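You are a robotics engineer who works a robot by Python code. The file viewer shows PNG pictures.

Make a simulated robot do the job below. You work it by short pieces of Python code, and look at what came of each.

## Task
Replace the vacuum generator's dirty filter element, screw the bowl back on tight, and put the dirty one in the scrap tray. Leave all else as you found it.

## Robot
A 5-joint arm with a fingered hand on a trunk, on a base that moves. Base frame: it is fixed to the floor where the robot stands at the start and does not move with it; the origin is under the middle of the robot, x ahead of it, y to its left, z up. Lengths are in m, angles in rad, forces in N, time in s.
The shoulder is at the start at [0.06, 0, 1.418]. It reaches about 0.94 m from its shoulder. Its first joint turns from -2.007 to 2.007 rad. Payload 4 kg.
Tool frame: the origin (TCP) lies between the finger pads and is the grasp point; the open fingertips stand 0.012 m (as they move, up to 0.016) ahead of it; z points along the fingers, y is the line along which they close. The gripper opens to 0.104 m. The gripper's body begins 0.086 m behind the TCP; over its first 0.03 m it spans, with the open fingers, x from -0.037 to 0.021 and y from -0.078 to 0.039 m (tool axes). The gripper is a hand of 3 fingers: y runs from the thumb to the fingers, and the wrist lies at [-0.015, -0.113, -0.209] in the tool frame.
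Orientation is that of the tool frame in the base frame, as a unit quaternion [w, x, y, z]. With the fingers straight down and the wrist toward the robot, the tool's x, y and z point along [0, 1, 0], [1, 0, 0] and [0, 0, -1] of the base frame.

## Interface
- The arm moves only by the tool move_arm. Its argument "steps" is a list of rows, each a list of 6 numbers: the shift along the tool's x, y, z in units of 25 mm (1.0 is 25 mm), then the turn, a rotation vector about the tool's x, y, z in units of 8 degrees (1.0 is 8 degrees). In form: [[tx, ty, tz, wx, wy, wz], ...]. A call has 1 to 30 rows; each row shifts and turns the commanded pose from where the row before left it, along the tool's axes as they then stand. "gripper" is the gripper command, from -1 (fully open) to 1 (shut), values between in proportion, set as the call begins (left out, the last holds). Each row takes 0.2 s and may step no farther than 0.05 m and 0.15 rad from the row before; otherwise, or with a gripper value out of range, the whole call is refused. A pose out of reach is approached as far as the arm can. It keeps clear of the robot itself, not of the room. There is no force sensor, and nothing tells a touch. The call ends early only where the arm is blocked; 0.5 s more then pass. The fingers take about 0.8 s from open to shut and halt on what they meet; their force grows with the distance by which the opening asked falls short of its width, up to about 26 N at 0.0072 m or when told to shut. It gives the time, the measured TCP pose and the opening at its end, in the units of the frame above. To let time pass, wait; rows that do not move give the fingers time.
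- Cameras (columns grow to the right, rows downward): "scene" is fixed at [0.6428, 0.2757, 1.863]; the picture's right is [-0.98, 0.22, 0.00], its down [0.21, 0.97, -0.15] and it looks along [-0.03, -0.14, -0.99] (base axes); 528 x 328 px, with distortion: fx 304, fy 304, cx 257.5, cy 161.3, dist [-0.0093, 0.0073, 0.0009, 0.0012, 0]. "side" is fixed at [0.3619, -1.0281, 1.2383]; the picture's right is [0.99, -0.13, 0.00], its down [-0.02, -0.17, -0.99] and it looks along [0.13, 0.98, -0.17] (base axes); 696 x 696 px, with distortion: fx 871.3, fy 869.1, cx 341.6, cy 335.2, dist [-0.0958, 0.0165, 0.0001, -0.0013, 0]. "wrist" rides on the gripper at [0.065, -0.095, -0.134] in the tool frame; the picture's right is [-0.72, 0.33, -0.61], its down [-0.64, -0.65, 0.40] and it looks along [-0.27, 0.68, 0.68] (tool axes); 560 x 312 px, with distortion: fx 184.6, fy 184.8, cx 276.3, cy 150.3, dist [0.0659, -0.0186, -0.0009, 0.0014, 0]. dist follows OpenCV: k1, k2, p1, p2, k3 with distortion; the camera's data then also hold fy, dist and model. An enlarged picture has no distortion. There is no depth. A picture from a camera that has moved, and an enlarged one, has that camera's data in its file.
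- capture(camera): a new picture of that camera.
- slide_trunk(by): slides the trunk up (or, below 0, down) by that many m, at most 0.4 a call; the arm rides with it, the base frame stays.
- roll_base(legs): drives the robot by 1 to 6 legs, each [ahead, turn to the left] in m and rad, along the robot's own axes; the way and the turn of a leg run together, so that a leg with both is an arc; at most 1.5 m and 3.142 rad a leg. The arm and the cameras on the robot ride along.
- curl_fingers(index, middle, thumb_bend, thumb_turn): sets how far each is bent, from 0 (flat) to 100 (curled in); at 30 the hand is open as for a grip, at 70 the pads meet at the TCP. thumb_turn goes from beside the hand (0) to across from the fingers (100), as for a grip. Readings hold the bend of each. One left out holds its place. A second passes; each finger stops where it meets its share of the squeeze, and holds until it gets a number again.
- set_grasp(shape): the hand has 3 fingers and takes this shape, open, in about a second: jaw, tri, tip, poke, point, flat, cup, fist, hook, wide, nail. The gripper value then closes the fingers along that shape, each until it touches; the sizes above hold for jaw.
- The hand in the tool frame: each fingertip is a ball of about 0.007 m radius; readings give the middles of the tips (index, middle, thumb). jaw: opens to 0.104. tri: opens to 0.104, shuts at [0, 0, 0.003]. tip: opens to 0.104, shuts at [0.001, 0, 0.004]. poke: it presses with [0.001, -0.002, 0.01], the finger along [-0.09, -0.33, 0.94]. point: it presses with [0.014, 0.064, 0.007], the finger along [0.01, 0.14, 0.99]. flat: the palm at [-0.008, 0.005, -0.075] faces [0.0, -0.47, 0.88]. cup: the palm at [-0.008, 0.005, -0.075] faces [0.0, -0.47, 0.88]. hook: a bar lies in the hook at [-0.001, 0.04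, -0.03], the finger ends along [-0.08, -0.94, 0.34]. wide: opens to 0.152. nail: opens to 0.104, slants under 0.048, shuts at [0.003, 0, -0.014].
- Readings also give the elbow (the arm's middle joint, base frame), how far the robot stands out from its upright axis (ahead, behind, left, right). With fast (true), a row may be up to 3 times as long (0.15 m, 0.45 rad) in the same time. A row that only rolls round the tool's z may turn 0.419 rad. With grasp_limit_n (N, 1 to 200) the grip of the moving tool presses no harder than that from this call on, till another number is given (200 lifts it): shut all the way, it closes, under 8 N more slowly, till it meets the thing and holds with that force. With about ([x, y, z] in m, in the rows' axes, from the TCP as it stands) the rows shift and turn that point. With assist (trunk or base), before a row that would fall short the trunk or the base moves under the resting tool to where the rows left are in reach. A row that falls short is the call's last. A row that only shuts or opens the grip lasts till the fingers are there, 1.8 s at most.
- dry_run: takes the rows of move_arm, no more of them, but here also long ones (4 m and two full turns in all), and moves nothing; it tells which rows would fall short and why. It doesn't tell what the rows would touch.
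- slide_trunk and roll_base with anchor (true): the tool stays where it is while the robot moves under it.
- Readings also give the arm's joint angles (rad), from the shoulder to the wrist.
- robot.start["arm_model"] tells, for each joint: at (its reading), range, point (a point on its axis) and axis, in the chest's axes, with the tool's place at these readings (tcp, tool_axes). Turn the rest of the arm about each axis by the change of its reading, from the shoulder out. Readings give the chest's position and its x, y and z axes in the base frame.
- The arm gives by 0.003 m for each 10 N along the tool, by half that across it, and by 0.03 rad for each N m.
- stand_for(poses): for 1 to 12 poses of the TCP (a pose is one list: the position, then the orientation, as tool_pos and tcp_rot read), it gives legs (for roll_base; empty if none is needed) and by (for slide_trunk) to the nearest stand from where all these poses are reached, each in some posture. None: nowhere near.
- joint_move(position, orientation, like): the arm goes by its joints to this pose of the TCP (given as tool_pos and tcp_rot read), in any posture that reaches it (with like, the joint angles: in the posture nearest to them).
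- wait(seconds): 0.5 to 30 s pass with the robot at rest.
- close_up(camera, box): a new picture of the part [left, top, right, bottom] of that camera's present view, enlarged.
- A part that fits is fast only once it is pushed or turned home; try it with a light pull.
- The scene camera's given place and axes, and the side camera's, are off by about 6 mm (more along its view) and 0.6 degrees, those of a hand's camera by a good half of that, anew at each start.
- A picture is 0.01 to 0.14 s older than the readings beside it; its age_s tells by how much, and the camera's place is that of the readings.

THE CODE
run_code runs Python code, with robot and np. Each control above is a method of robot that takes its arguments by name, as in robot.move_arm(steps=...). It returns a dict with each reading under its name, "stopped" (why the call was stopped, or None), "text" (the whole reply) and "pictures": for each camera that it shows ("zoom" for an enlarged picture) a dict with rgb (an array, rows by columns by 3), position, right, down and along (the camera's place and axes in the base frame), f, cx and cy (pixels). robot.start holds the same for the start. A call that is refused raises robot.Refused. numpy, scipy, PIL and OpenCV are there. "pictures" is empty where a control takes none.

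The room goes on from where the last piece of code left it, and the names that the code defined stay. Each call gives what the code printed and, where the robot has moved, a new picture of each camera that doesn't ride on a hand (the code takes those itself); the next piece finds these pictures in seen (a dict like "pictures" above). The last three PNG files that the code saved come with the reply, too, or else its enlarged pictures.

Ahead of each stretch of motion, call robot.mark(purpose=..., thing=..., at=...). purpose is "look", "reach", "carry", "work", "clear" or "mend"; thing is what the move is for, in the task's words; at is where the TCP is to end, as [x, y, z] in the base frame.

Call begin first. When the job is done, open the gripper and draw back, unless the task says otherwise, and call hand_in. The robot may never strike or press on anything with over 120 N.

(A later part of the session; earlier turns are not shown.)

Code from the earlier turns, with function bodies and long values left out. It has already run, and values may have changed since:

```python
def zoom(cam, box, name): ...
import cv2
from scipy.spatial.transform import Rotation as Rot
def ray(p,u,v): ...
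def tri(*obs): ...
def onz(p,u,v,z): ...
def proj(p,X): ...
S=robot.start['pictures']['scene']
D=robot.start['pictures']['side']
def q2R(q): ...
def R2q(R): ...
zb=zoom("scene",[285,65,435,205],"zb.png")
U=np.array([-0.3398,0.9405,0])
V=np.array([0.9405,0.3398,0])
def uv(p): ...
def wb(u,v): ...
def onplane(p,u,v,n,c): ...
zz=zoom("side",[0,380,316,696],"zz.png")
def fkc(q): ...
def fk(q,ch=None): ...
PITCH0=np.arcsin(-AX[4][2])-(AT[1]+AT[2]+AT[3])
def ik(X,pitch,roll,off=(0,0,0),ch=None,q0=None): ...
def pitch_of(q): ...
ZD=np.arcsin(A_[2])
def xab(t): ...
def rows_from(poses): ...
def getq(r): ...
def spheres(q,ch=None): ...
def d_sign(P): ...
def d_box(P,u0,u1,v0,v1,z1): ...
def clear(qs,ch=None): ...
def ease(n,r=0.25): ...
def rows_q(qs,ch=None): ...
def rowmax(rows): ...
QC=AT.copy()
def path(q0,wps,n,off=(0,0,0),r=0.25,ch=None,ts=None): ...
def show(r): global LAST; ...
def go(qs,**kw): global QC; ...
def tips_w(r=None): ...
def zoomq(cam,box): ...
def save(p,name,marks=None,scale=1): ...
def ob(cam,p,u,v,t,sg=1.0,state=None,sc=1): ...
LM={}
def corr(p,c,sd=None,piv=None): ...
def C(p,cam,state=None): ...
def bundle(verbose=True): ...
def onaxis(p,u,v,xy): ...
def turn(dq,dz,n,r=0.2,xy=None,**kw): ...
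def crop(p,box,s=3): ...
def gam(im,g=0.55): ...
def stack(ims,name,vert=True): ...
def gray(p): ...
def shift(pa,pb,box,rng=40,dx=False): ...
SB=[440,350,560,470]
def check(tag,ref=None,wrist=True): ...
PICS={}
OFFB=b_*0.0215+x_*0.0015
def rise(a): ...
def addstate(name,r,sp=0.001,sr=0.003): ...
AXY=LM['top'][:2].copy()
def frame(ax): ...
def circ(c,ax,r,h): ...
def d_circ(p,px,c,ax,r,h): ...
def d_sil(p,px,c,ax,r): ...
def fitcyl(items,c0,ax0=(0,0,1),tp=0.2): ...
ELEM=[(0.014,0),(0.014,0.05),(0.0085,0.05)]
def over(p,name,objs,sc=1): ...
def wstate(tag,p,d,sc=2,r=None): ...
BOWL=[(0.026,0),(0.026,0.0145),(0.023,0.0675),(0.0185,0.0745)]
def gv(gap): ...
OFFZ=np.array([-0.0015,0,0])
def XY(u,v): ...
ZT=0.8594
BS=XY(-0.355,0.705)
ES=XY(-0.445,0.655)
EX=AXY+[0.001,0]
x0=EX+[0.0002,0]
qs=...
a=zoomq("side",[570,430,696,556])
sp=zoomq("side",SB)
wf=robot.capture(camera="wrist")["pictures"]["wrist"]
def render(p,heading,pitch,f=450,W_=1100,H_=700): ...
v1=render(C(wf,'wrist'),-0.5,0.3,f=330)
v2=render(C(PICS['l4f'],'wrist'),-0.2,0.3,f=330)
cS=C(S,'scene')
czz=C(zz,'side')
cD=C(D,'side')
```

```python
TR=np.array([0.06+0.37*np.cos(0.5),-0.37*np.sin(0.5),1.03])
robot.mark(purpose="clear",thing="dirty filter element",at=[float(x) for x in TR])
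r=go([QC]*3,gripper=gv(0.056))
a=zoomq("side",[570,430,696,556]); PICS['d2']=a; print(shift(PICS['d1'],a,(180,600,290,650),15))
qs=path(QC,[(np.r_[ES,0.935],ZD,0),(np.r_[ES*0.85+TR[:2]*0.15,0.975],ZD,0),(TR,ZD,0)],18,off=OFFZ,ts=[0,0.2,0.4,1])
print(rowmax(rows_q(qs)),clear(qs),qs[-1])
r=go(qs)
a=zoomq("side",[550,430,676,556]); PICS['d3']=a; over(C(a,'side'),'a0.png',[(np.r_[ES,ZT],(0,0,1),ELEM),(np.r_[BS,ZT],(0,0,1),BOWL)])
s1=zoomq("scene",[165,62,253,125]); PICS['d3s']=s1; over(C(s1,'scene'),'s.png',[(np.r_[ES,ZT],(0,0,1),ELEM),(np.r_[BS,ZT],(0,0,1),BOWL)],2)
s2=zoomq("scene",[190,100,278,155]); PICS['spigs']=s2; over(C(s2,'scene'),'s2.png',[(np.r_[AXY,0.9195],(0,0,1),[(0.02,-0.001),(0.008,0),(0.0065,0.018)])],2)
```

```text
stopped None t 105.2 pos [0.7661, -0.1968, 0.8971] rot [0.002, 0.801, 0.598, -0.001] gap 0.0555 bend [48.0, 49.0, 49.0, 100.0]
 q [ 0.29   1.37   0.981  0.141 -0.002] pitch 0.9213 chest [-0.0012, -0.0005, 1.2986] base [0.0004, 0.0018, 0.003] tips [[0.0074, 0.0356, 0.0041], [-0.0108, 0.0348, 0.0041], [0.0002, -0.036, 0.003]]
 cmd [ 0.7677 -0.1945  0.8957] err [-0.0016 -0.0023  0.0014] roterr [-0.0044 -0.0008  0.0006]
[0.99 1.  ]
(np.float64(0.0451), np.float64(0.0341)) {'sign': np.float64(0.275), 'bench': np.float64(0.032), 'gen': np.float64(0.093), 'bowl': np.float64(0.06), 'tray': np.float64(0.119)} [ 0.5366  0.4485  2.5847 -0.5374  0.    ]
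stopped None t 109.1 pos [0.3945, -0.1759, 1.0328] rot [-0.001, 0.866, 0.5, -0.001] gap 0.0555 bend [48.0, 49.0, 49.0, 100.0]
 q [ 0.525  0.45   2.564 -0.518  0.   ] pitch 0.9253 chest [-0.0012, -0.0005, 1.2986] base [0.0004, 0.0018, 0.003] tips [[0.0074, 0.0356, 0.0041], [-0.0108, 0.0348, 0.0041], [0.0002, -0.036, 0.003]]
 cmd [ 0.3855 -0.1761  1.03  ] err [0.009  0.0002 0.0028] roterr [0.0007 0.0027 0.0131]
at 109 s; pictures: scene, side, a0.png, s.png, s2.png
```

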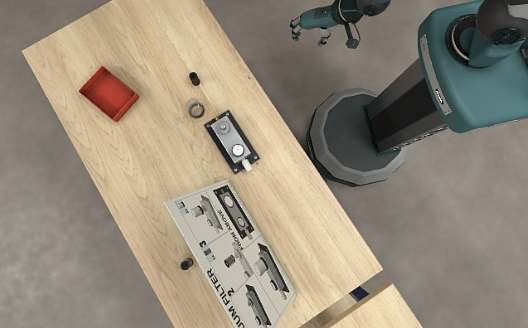

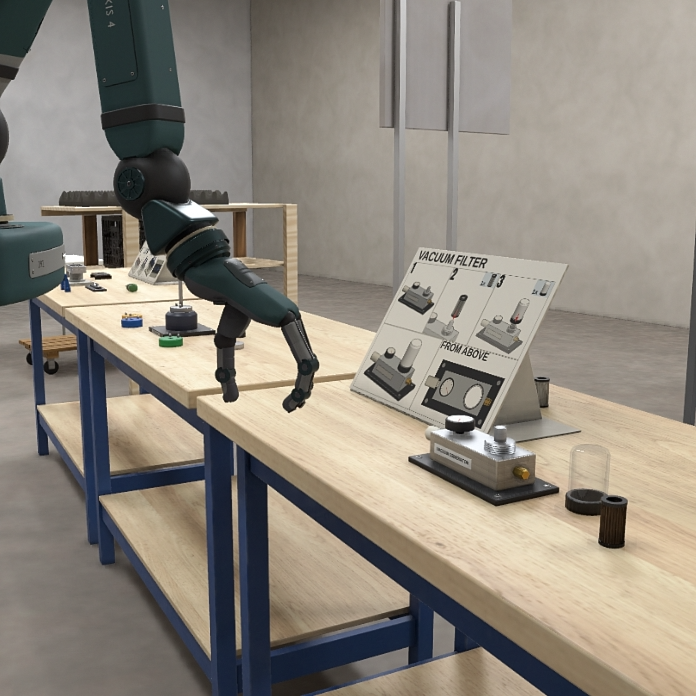

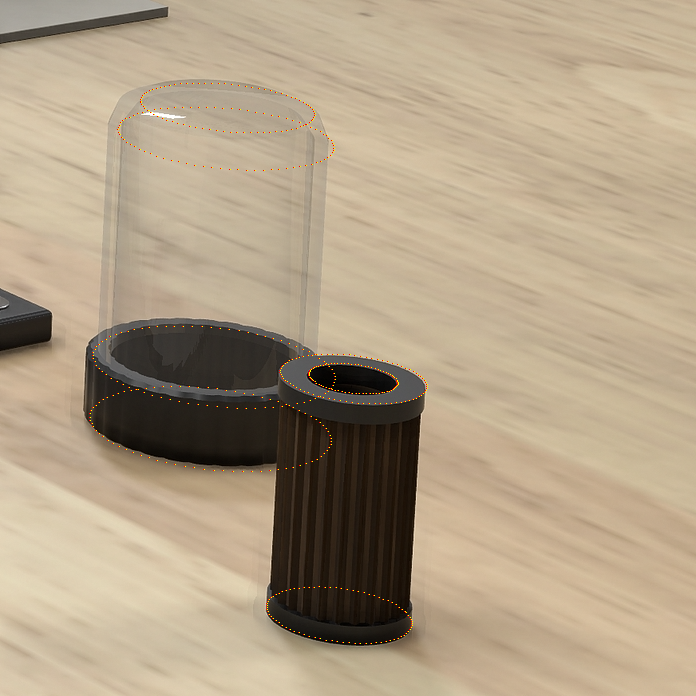

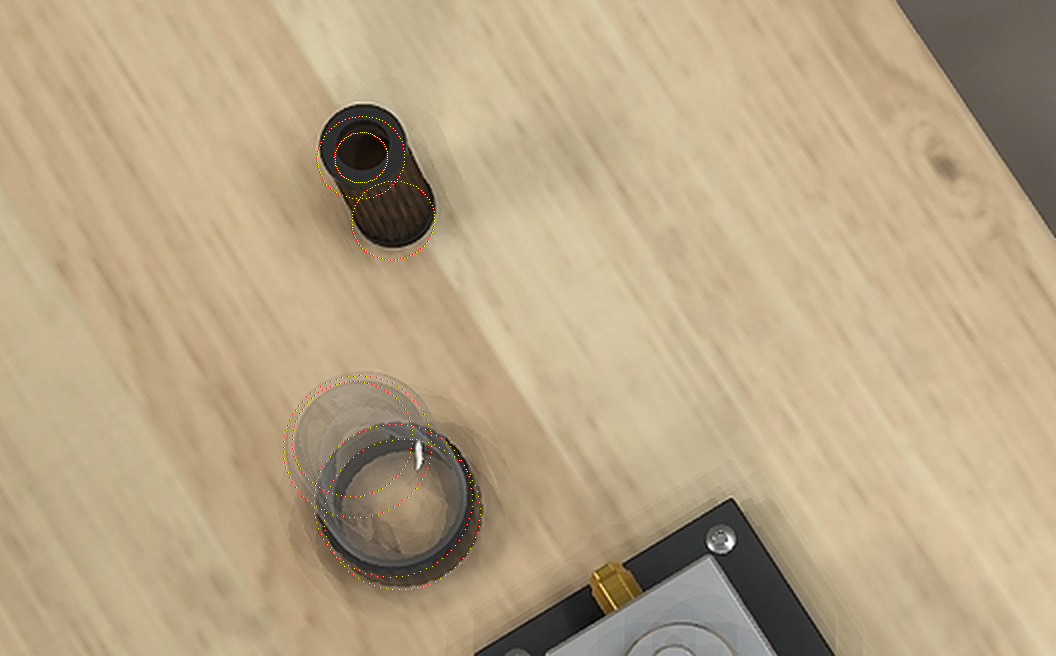

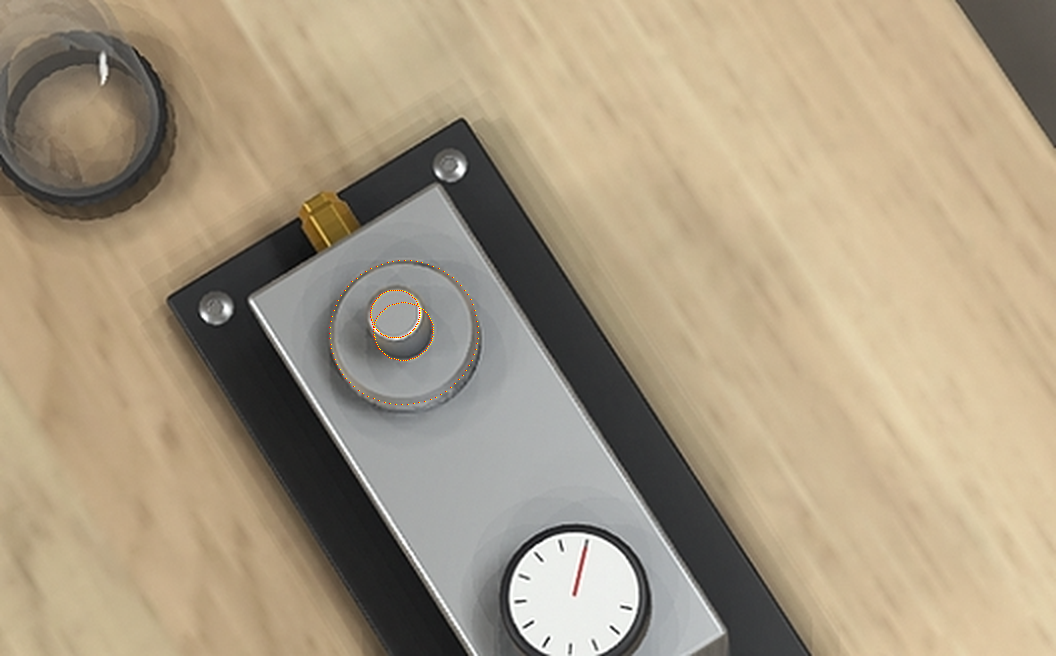

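```python
print(LAST['text'])
print(robot.dry_run(steps=[[0]*6])['text']); print(tips_w())
ESm=tri((C(PICS['d3'],'side'),352,378),(C(PICS['d3s'],'scene'),181.3,72.5)); print('dirty',ESm)
def simlegs(pose,legs,n=20):
    x,y,h=pose; out=[]
    for d,t in legs:
        for i in range(n):
            x+=d/n*np.cos(h+t/n/2)*np.sinc(t/n/2/np.pi); y+=d/n*np.sin(h+t/n/2)*np.sinc(t/n/2/np.pi); h+=t/n; out.append((x,y,h))
    return np.array(out)
HV=np.arctan2(V[1],V[0]); print('HV',HV)
def chof(pose,z): return dict(p=np.array([pose[0],pose[1],z]),R=Rot.from_rotvec([0,0,pose[2]]).as_matrix())
def baseclear(P):
    Q=np.c_[P[:,:2],np.zeros(len(P)),np.full(len(P),0.286)]
    return d_box(Q,-0.84,3,0.525,1.07,1).min().round(3)
QC=getq(LAST).copy()
t1=HV-np.pi/2
legsA=[[0.15,t1],[0.64,0],[0.6*np.pi/2,np.pi/2],[0.45,0]]
legsB=[[0.55*np.pi/2,np.pi/2],[0.36,0],[0.2*np.pi/2,np.pi/2],[0.10,0]]
P=simlegs((0,0,0),legsA+legsB)
for k in range(19,len(P),20): print(uv(P[k,:2]),np.degrees(P[k,2]-HV).round(1),baseclear(P[k-19:k+1]))
cl=[clear([QC],chof(p_,1.298)) for p_ in P[::2]]; print({k:min(c[k] for c in cl) for k in cl[0]})
```

```text
time: 109.1
tool_pos: [0.3945, -0.1759, 1.0328]
tcp_rot: [-0.001, 0.866, 0.5, -0.001]
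finger_gap: 0.0555
shape: jaw
bend: [48.0, 49.0, 49.0, 100.0]
fingertips: [[0.0074, 0.0356, 0.0041], [-0.0108, 0.0348, 0.0041], [0.0002, -0.036, 0.003]]
joint angles: [0.525, 0.45, 0.0, 2.564, 0.0, -0.518, 0.0]
elbow: [0.2157, -0.0917, 1.5869]
out of reach, approached as far as the arm can: row 18 (row 18: joint 3 at its end (1 is at the shoulder); short by 0.011 m and 0.017 rad)
joints allow a turn about the tool's z of: [0.0, 0.0]
trunk travel left (down, up): [-0.811, 0.179]
robot x, y, heading: [0.0004, 0.0018, 0.003]
stands out: [0.452, 0.286, 0.326, 0.326]
chest position: [-0.0012, -0.0005, 1.2986]
chest axes: [[1.0, 0.0, -0.0001], [0.0, 1.0, 0.0], [0.0001, 0.0, 1.0]]
every row is in reach
fingertips at the last pose, as now bent (base frame): [[0.428, -0.188, 1.027], [0.419, -0.204, 1.027], [0.364, -0.159, 1.028]]
[[ 0.429  -0.1873  1.0286]
 [ 0.4192 -0.2026  1.0286]
 [ 0.3634 -0.1577  1.0299]]
dirty (array([ 0.7655, -0.1992,  0.9108]), [0.0, 0.0])
HV 0.3467034610140718
[-0.1152  0.0809] -90.0 0.158
[-0.7552  0.0809] -90.0 0.158
[-1.3553  0.6809] 0.0 0.137
[-1.3553  1.1309] 0.0 0.229
[-0.8053  1.6809] 90.0 0.238
[-0.4452  1.6809] 90.0 0.325
[-0.2452  1.4809] 180.0 0.125
[-0.2452  1.3809] 180.0 0.025
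{'sign': np.float64(0.051), 'bench': np.float64(0.167), 'gen': np.float64(0.261), 'bowl': np.float64(0.295), 'tray': np.float64(0.352)}
at 109 s; pictures: scene, side
```

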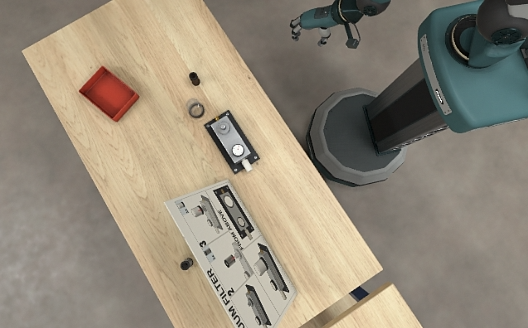

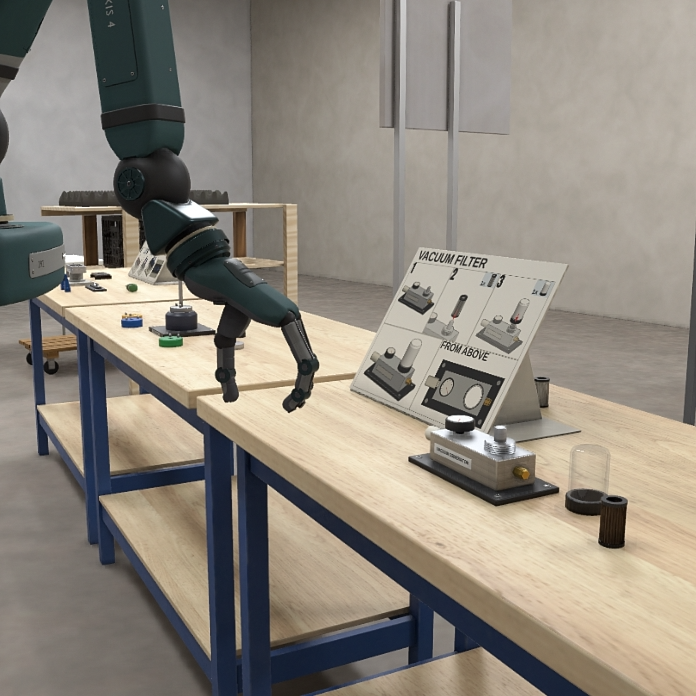

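```python
NEW=LM['new'].copy()
robot.mark(purpose="reach",thing="new filter element (drive round the bench)",at=[float(NEW[0]),float(NEW[1]),0.897])
r=robot.roll_base(legs=[[float(a),float(b)] for a,b in legsA]); show(r); print(r['text'])
bp=r['robot x, y, heading']; print(uv(bp[:2]),np.degrees(bp[2]-HV))
wf=robot.capture(camera="wrist")["pictures"]["wrist"]; save(wf,'wf.png',None,2)
v1=render(C(wf,'wrist'),bp[2]-0.3,0.5,f=300); save(v1,'v1.png')
```

```text
stopped None t 122.7 pos [1.9527, -0.947, 1.03] rot [0.0, 0.771, 0.637, -0.001] gap 0.0555 bend [48.0, 49.0, 49.0, 100.0]
 q [ 0.525  0.452  2.56  -0.517 -0.002] pitch 0.9243 chest [1.5228, -0.9074, 1.2983] base [1.5224, -0.9057, 0.333] tips [[0.0074, 0.0356, 0.0041], [-0.0108, 0.0348, 0.0041], [0.0002, -0.036, 0.003]]
time: 122.7
tool_pos: [1.9527, -0.947, 1.03]
tcp_rot: [0.0, 0.771, 0.637, -0.001]
finger_gap: 0.0555
shape: jaw
bend: [48.0, 49.0, 49.0, 100.0]
fingertips: [[0.0074, 0.0356, 0.0041], [-0.0108, 0.0348, 0.0041], [0.0002, -0.036, 0.003]]
joint angles: [0.525, 0.452, 0.0, 2.56, 0.0, -0.517, -0.002]
elbow: [1.7569, -0.9218, 1.5851]
trunk travel left (down, up): [-0.811, 0.179]
robot x, y, heading: [1.5224, -0.9057, 0.333]
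stands out: [0.452, 0.286, 0.326, 0.326]
chest position: [1.5228, -0.9074, 1.2983]
chest axes: [[0.9449, 0.3273, 0.0005], [-0.3273, 0.9449, 0.0], [-0.0005, -0.0001, 1.0]]
cut short: leg 3
[-1.3691  1.1241] -0.7851504808283757
at 123 s; pictures: scene, side, wf.png, v1.png
```

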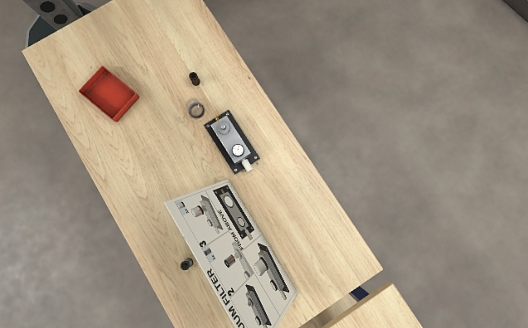

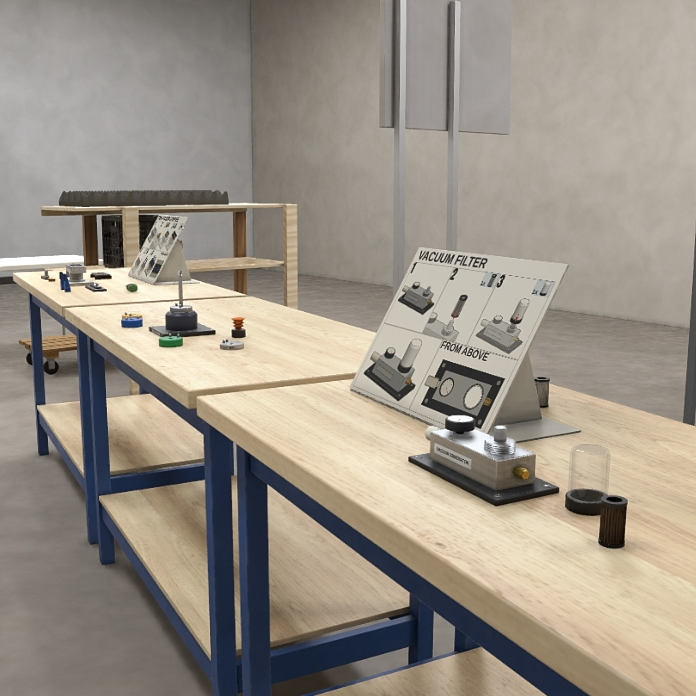

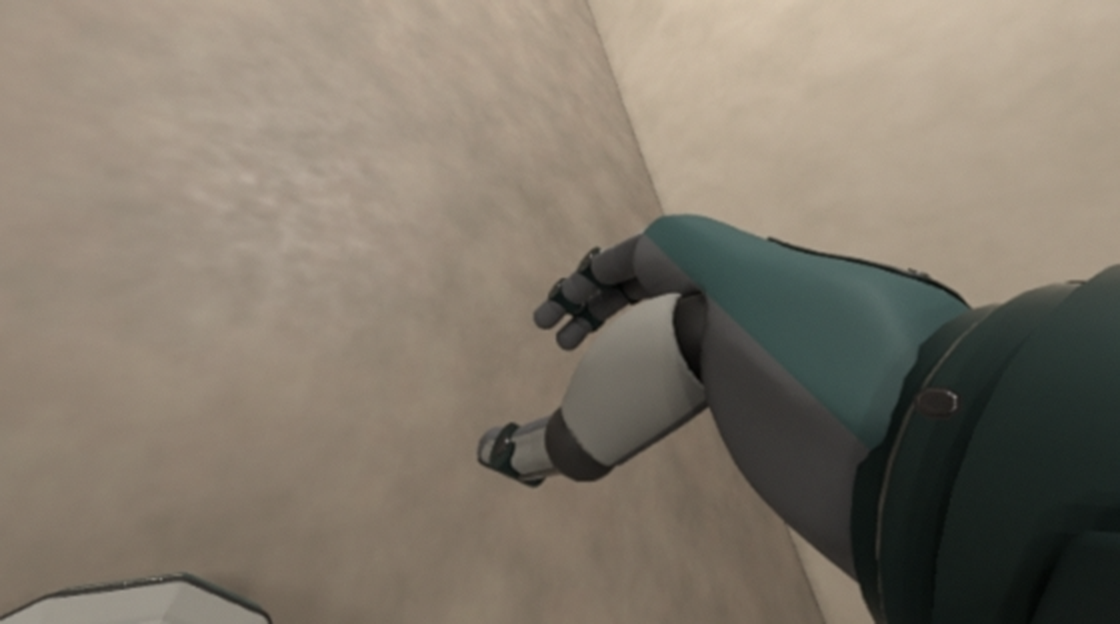

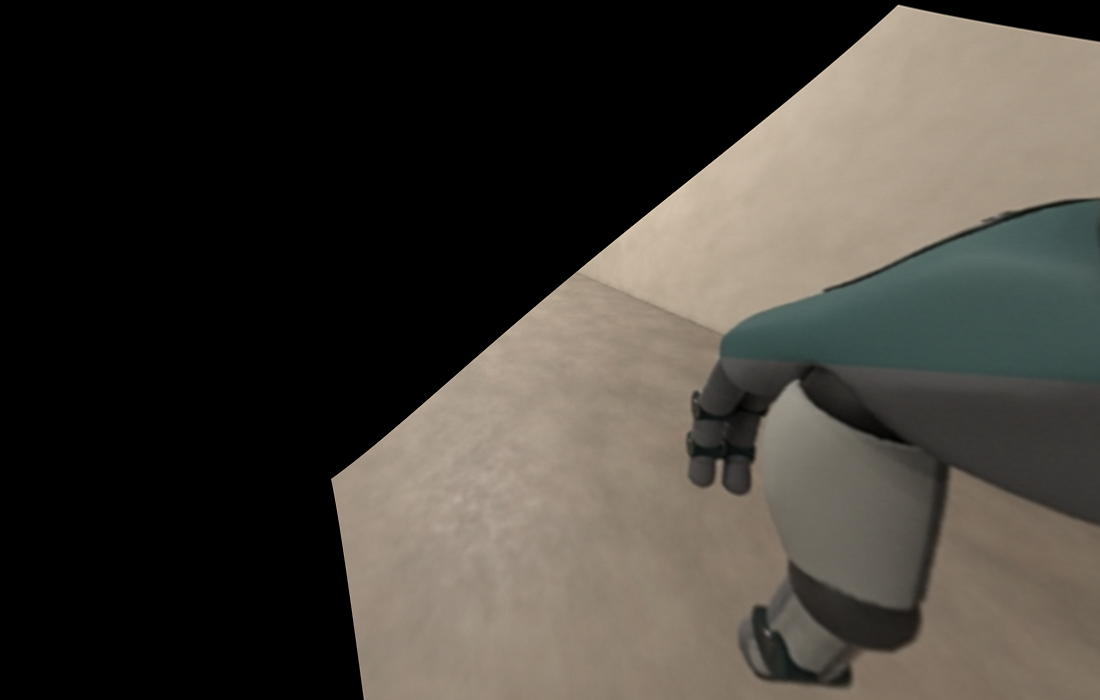

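```python
r=robot.roll_base(legs=[[0.56*(np.pi/2+0.014),float(np.pi/2+0.014)],[0.2,0.0]]); show(r); print(r['text'].split('\n')[-1])
bp=r['robot x, y, heading']; print(uv(bp[:2]),np.degrees(bp[2]-HV))
wf=robot.capture(camera="wrist")["pictures"]["wrist"]; save(wf,'wf.png',None,2)
v1=render(C(wf,'wrist'),bp[2]-0.3,0.5,f=300); save(v1,'v1.png')
```

```text
stopped None t 129.1 pos [1.8222, 0.4325, 1.032] rot [0.001, 0.085, 0.996, 0.0] gap 0.0555 bend [48.0, 49.0, 49.0, 100.0]
 q [ 0.527  0.452  2.56  -0.517 -0.002] pitch 0.9243 chest [1.7918, 0.0008, 1.2985] base [1.7951, -0.001, 1.925] tips [[0.0074, 0.0356, 0.0041], [-0.0108, 0.0348, 0.0041], [0.0002, -0.036, 0.003]]
cut short: leg 1
[-0.6109  1.688 ] 90.42973050399868
at 129 s; pictures: scene, side, wf.png, v1.png
```

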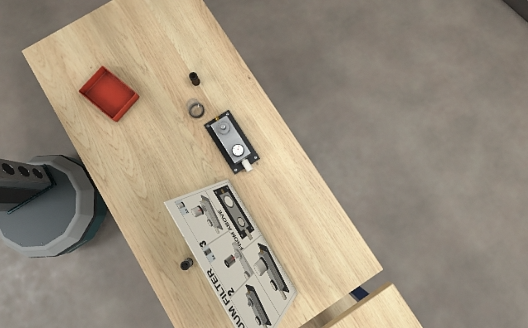

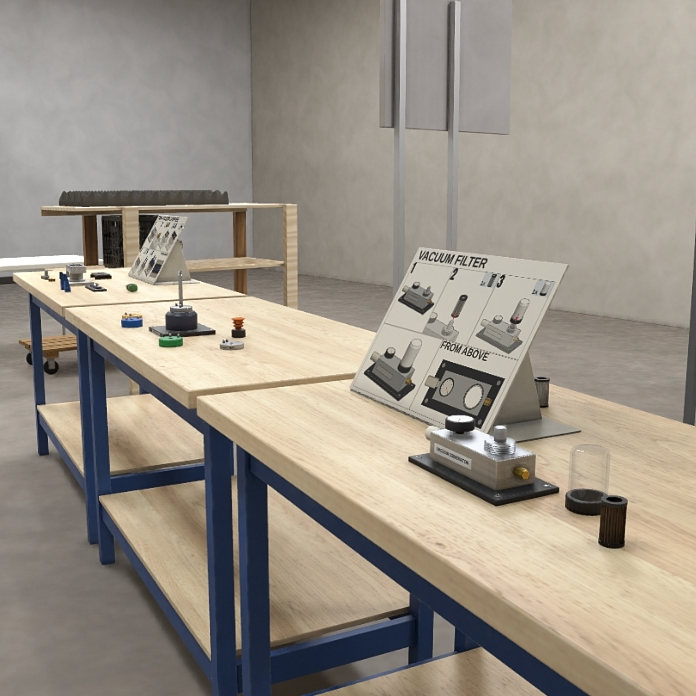

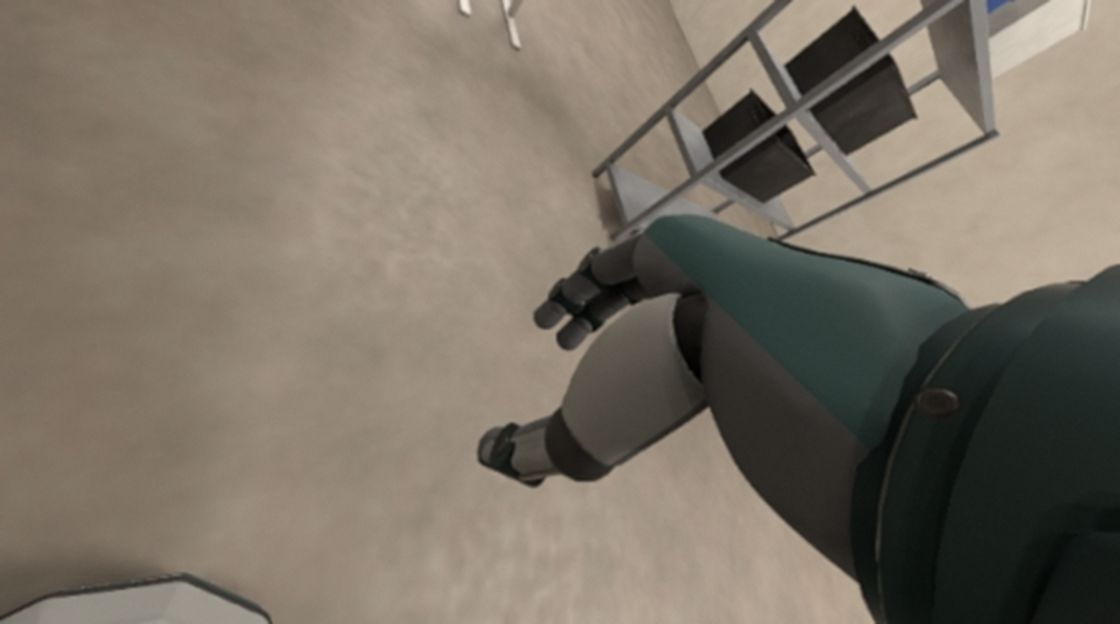

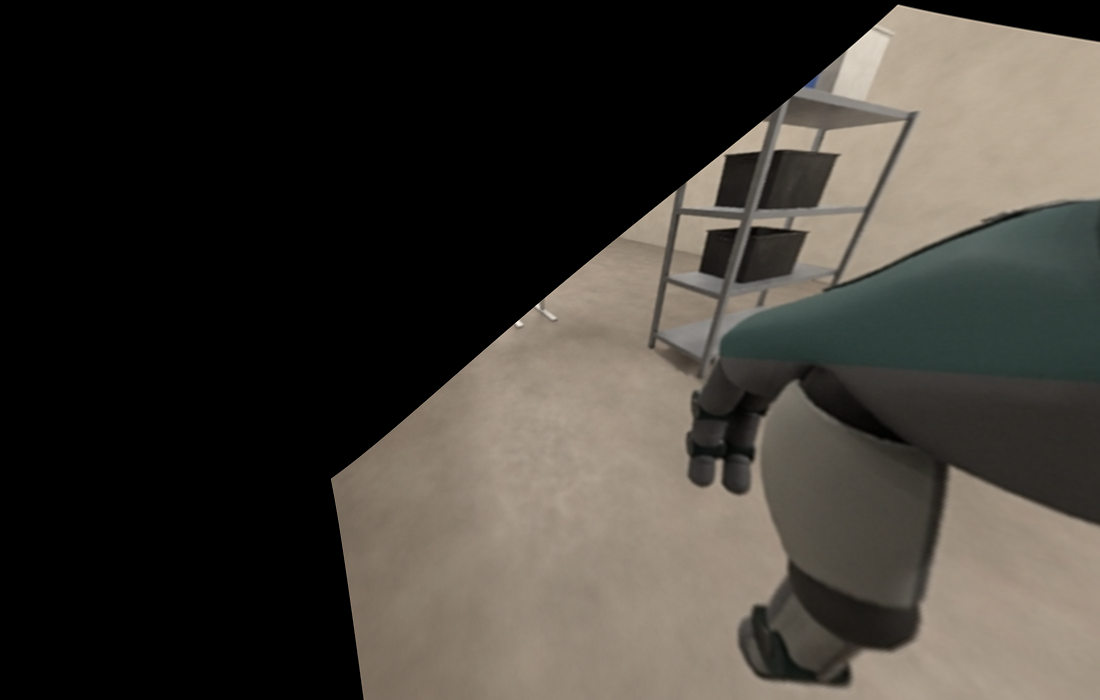

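```python
print('rack',uv(onz(v1,702,378,0)),uv(onz(v1,652,348,0)))
zb2=zoomq("scene",[0,145,176,265]); czb=C(zb2,'scene')
h=np.arctan2(LAST['chest axes'][0][1],LAST['chest axes'][0][0]); c0=np.array(LAST['chest position'][:2])
pts=[np.r_[c0+0.283*np.array([np.cos(h+k*np.pi/6+np.pi/12),np.sin(h+k*np.pi/6+np.pi/12)]),0.2] for k in range(12)]+[np.r_[c0+0.218*np.array([np.cos(h+k*np.pi/6+np.pi/12),np.sin(h+k*np.pi/6+np.pi/12)]),0.26] for k in range(12)]
save(zb2,'s.png',proj(czb,np.array(pts)),2)
czb0=C(zb,'scene')
pts=[np.r_[0.283*np.array([np.cos(k*np.pi/6+np.pi/12),np.sin(k*np.pi/6+np.pi/12)]),0.2] for k in range(12)]+[np.r_[0.218*np.array([np.cos(k*np.pi/6+np.pi/12),np.sin(k*np.pi/6+np.pi/12)]),0.26] for k in range(12)]
save(zb,'s0.png',proj(czb0,np.array(pts)),2)
```

```text
rack [1.0954 3.2716] [1.579  3.1916]
at 129 s; pictures: s.png, s0.png
```

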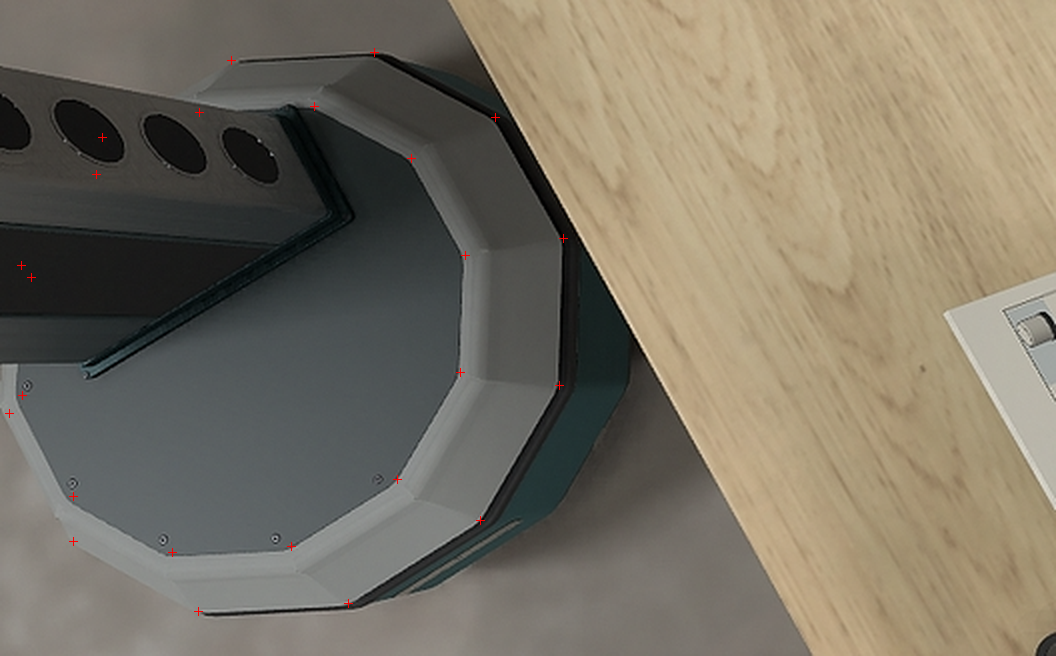

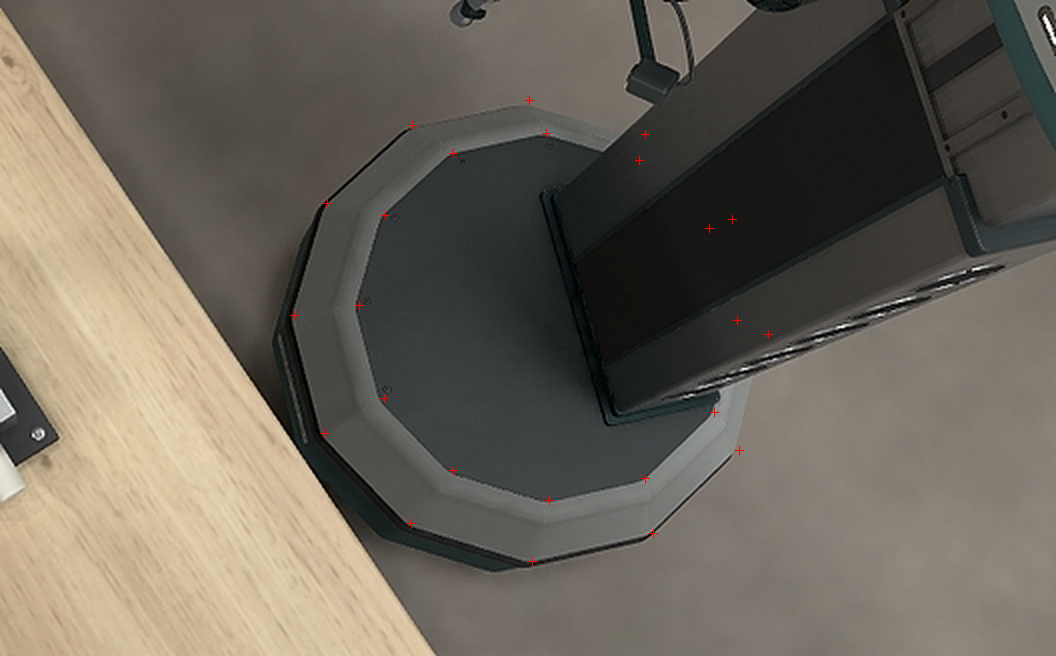

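```python
def pose_now():
    ax=np.array(LAST['chest axes']); return np.array([LAST['chest position'][0],LAST['chest position'][1],np.arctan2(ax[0][1],ax[0][0])])
p0=pose_now(); tt_=(HV+np.pi-p0[2])%(2*np.pi)
legs=[[0.155,0.0],[0.21*tt_,float(tt_)]]
P=simlegs(p0,legs); print(uv(P[-1,:2]),baseclear(P)); cl=[clear([QC],chof(p_,1.298)) for p_ in P[::2]]; print({k:min(c[k] for c in cl) for k in cl[0]})
r=robot.roll_base(legs=legs); show(r); print(r['text'].split('\n')[-1])
bp=pose_now(); print(uv(bp[:2]),np.degrees(bp[2]-HV))
wf=robot.capture(camera="wrist")["pictures"]["wrist"]; save(wf,'wf.png',None,2)
```

```text
[-0.2449  1.4741] 0.118
{'sign': np.float64(0.162), 'bench': np.float64(0.167), 'gen': np.float64(0.379), 'bowl': np.float64(0.416), 'tray': np.float64(0.395)}
stopped None t 134.6 pos [1.0366, 0.301, 1.0311] rot [0.001, -0.645, 0.765, 0.001] gap 0.0555 bend [48.0, 49.0, 49.0, 100.0]
 q [ 0.525  0.454  2.56  -0.517 -0.002] pitch 0.9263 chest [1.4683, 0.2722, 1.2981] base [1.4691, 0.2697, -2.789] tips [[0.0074, 0.0356, 0.0041], [-0.0108, 0.0348, 0.0041], [0.0002, -0.036, 0.003]]
cut short: leg 2
[-0.2429  1.4734] -179.61573376702066
at 135 s; pictures: scene, side, wf.png
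```

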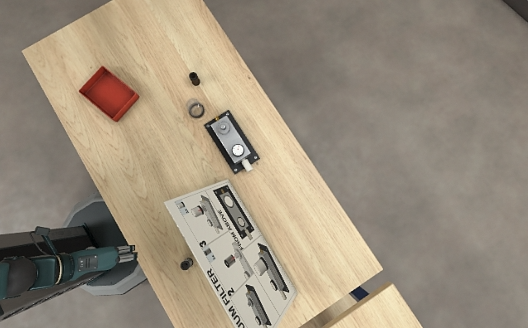

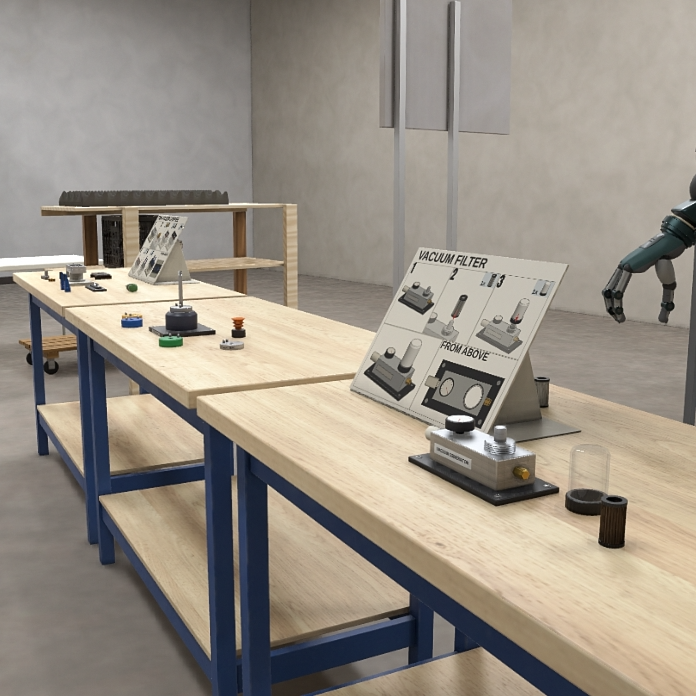

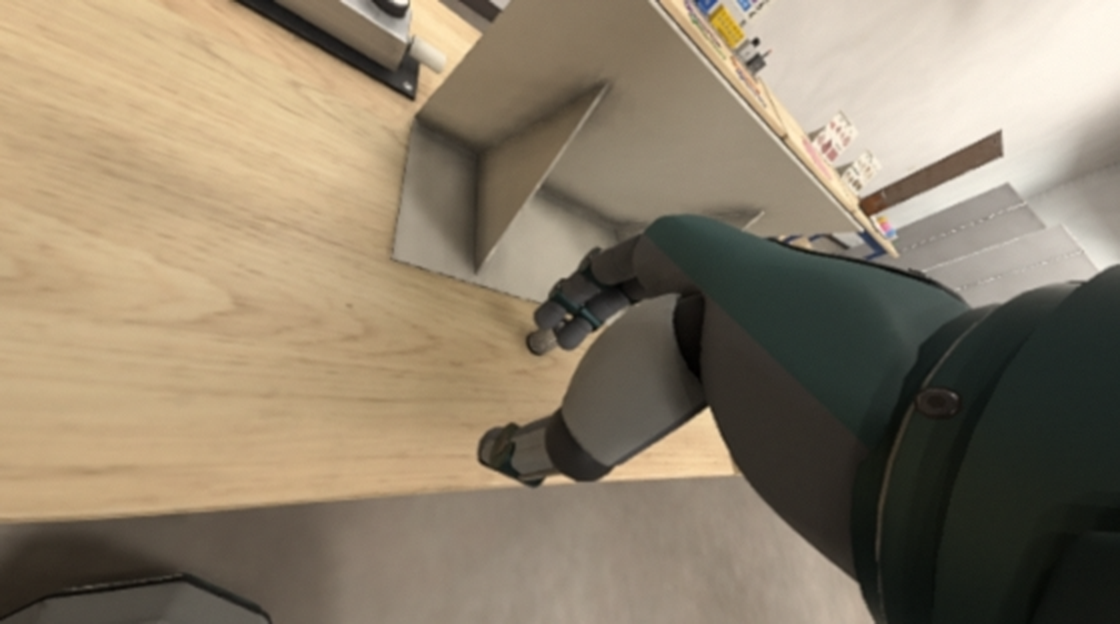

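```python
r=robot.roll_base(legs=[[0.095,0.0]]); show(r); print(r['text'])
bp=pose_now(); print(uv(bp[:2]),np.degrees(bp[2]-HV))
print(robot.dry_run(steps=[[0]*6])['text']); print(tips_w())
wf=robot.capture(camera="wrist")["pictures"]["wrist"]; save(wf,'wf.png',proj(C(wf,'wrist'),np.array([LM['new'],LM['sb'],LM['b4']])),2); PICS['n0f']=wf; PICS['n0r']=LAST
T=tips_w()
a=zoomq("side",[520,250,640,410]); save(a,'a.png',proj(C(a,'side'),np.vstack([T,LM['new']]))); PICS['n0']=a
s=zoomq("scene",[120,210,220,285]); save(s,'s.png',proj(C(s,'scene'),np.vstack([T,LM['new']])),2); PICS['n0s']=s
```

```text
stopped None t 136.2 pos [0.9494, 0.2681, 1.0317] rot [0.001, -0.645, 0.765, 0.001] gap 0.0555 bend [48.0, 49.0, 49.0, 100.0]
 q [ 0.527  0.454  2.56  -0.517 -0.002] pitch 0.9263 chest [1.3798, 0.2397, 1.2985] base [1.3795, 0.2376, -2.791] tips [[0.0074, 0.0356, 0.0041], [-0.0108, 0.0348, 0.0041], [0.0002, -0.036, 0.003]]
time: 136.2
tool_pos: [0.9494, 0.2681, 1.0317]
tcp_rot: [0.001, -0.645, 0.765, 0.001]
finger_gap: 0.0555
shape: jaw
bend: [48.0, 49.0, 49.0, 100.0]
fingertips: [[0.0074, 0.0356, 0.0041], [-0.0108, 0.0348, 0.0041], [0.0002, -0.036, 0.003]]
joint angles: [0.527, 0.454, 0.0, 2.56, 0.0, -0.517, -0.002]
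elbow: [1.144, 0.2483, 1.5875]
trunk travel left (down, up): [-0.811, 0.179]
robot x, y, heading: [1.3795, 0.2376, -2.791]
stands out: [0.451, 0.286, 0.326, 0.326]
chest position: [1.3798, 0.2397, 1.2985]
chest axes: [[-0.9384, -0.3456, 0.0006], [0.3456, -0.9384, 0.0001], [0.0005, 0.0003, 1.0]]
[-0.2434  1.3792] -179.64657664082057
every row is in reach
fingertips at the last pose, as now bent (base frame): [[0.913, 0.267, 1.027], [0.916, 0.285, 1.027], [0.984, 0.262, 1.028]]
[[0.9131 0.2668 1.0276]
 [0.9169 0.2846 1.0276]
 [0.9848 0.2618 1.0287]]
at 136 s; pictures: scene, side, wf.png, a.png, s.png
```

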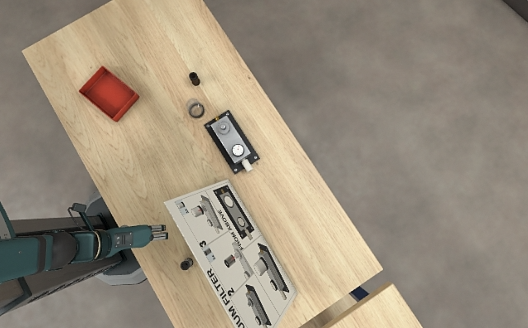

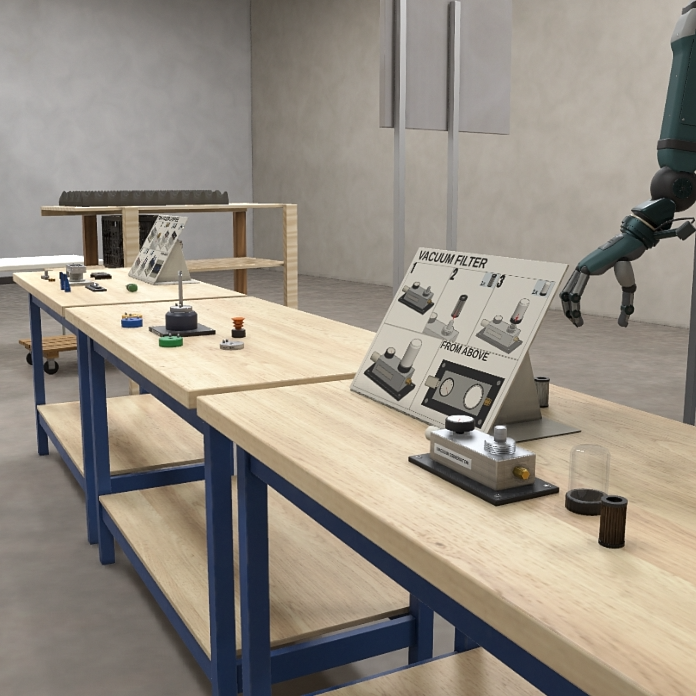

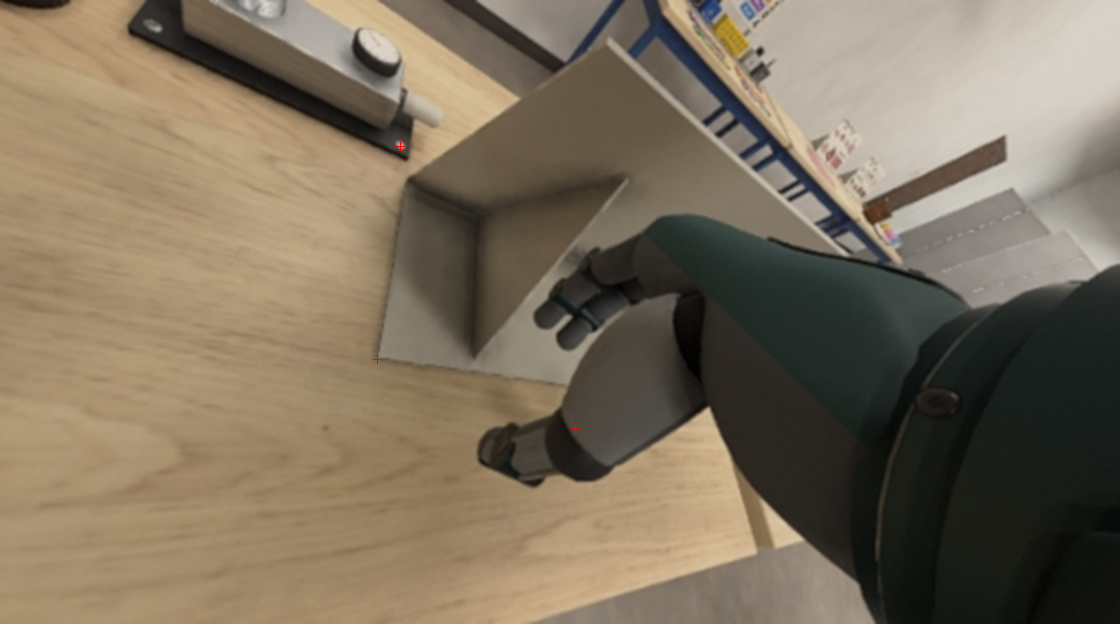

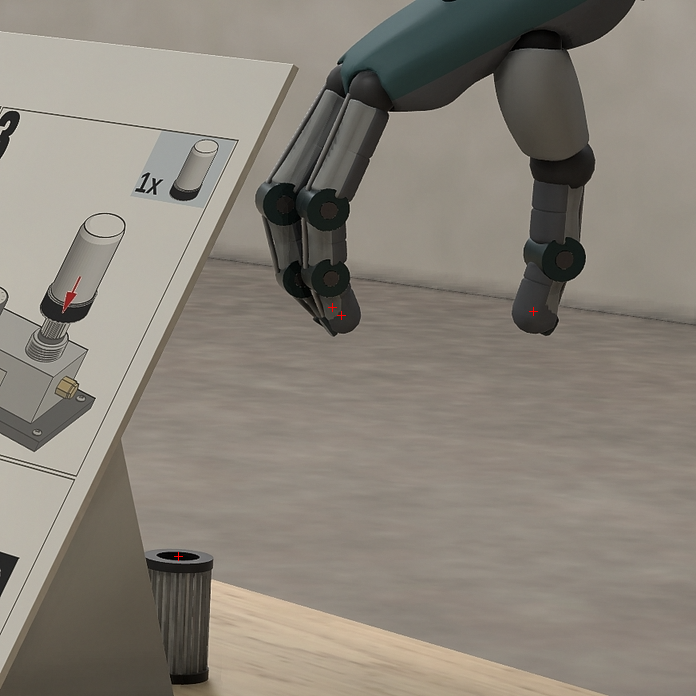

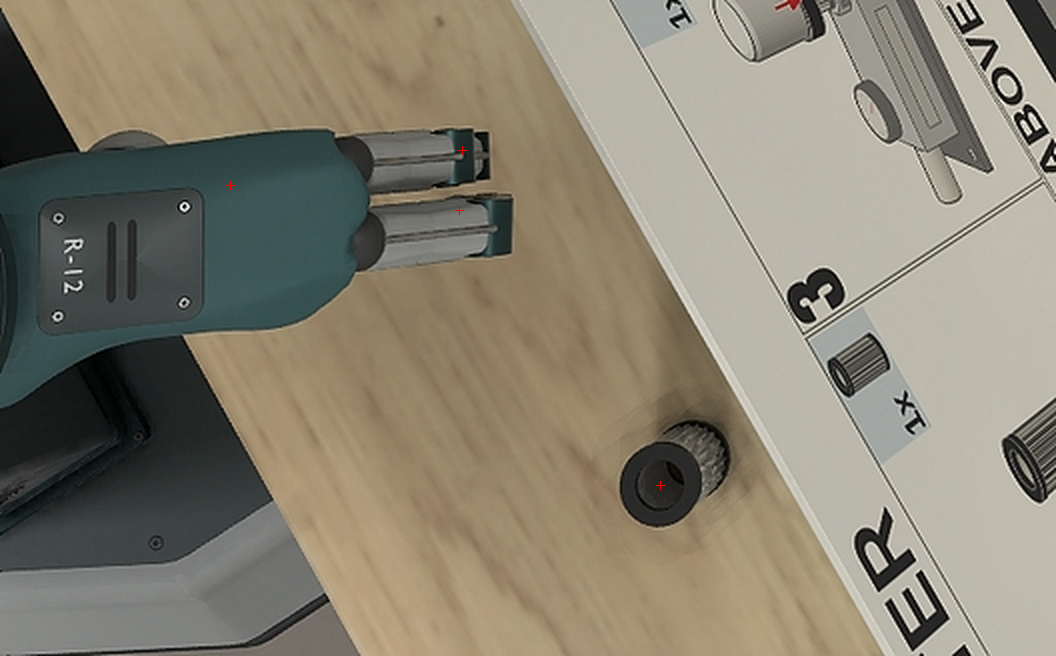

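```python
CH=chof(pose_now(),1.2985); CH['p']=np.array([1.3798,0.2397,1.2983])
QC=np.array([0.5255,0.452,2.561,ZD-PITCH0-0.452-2.561,0.0])
p,R,_=fk(QC); print(p,p+np.array(LAST['fingertips'])@R.T)
OFFE=np.array([-0.0018,-0.0005,0])
NX=LM['new'][:2]
robot.mark(purpose="reach",thing="new filter element",at=[float(NX[0]),float(NX[1]),0.897])
qs=path(QC,[(np.r_[NX+[0.01,-0.012],0.975],ZD,0),(np.r_[NX,0.932],ZD,0),(np.r_[NX,0.8965],ZD,0)],14,off=OFFE,ts=[0,0.55,0.78,1])
print(rowmax(rows_q(qs)),clear(qs),max(q[2] for q in qs)); print(robot.dry_run(steps=rows_q(qs))['text'])
r=go(qs)
w=zoomq("wrist",[200,130,360,260]); PICS['n1w']=w; PICS['n1r']=LAST; over(C(w,'wrist'),'w.png',[(np.r_[NX,ZT],(0,0,1),ELEM)],2)
T=tips_w(); print(np.linalg.norm(T[:,:2]-NX,axis=1),T[:,2])
a=zoomq("side",[490,320,606,436]); save(a,'a.png',proj(C(a,'side'),T))
```

```text
[0.9487 0.269  1.0313] [[0.9124 0.2679 1.0272]
 [0.9163 0.2857 1.0272]
 [0.9842 0.2627 1.0283]]
(np.float64(0.0253), np.float64(0.0501)) {'sign': np.float64(0.044), 'bench': np.float64(0.032), 'gen': np.float64(0.253), 'bowl': np.float64(0.288), 'tray': np.float64(0.351)} 2.561
every row is in reach
fingertips at the last pose, as now bent (base frame): [[0.866, 0.4, 0.892], [0.874, 0.416, 0.892], [0.934, 0.377, 0.893]]
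stopped None t 139.3 pos [0.9008, 0.3914, 0.8961] rot [0.001, -0.544, 0.839, 0.0] gap 0.0555 bend [48.0, 49.0, 49.0, 100.0]
 q [ 0.777  0.97   2.157 -0.632 -0.003] pitch 0.9243 chest [1.3785, 0.2392, 1.2981] base [1.3796, 0.2376, -2.791] tips [[0.0074, 0.0356, 0.0041], [-0.0108, 0.0348, 0.0041], [0.0002, -0.036, 0.003]]
 cmd [0.9019 0.3924 0.8965] err [-0.0011 -0.001  -0.0004] roterr [ 0.0011 -0.0017  0.003 ]
[0.0382 0.0367 0.0351] [0.8919 0.892  0.8931]
at 139 s; pictures: scene, side, w.png, a.png
```

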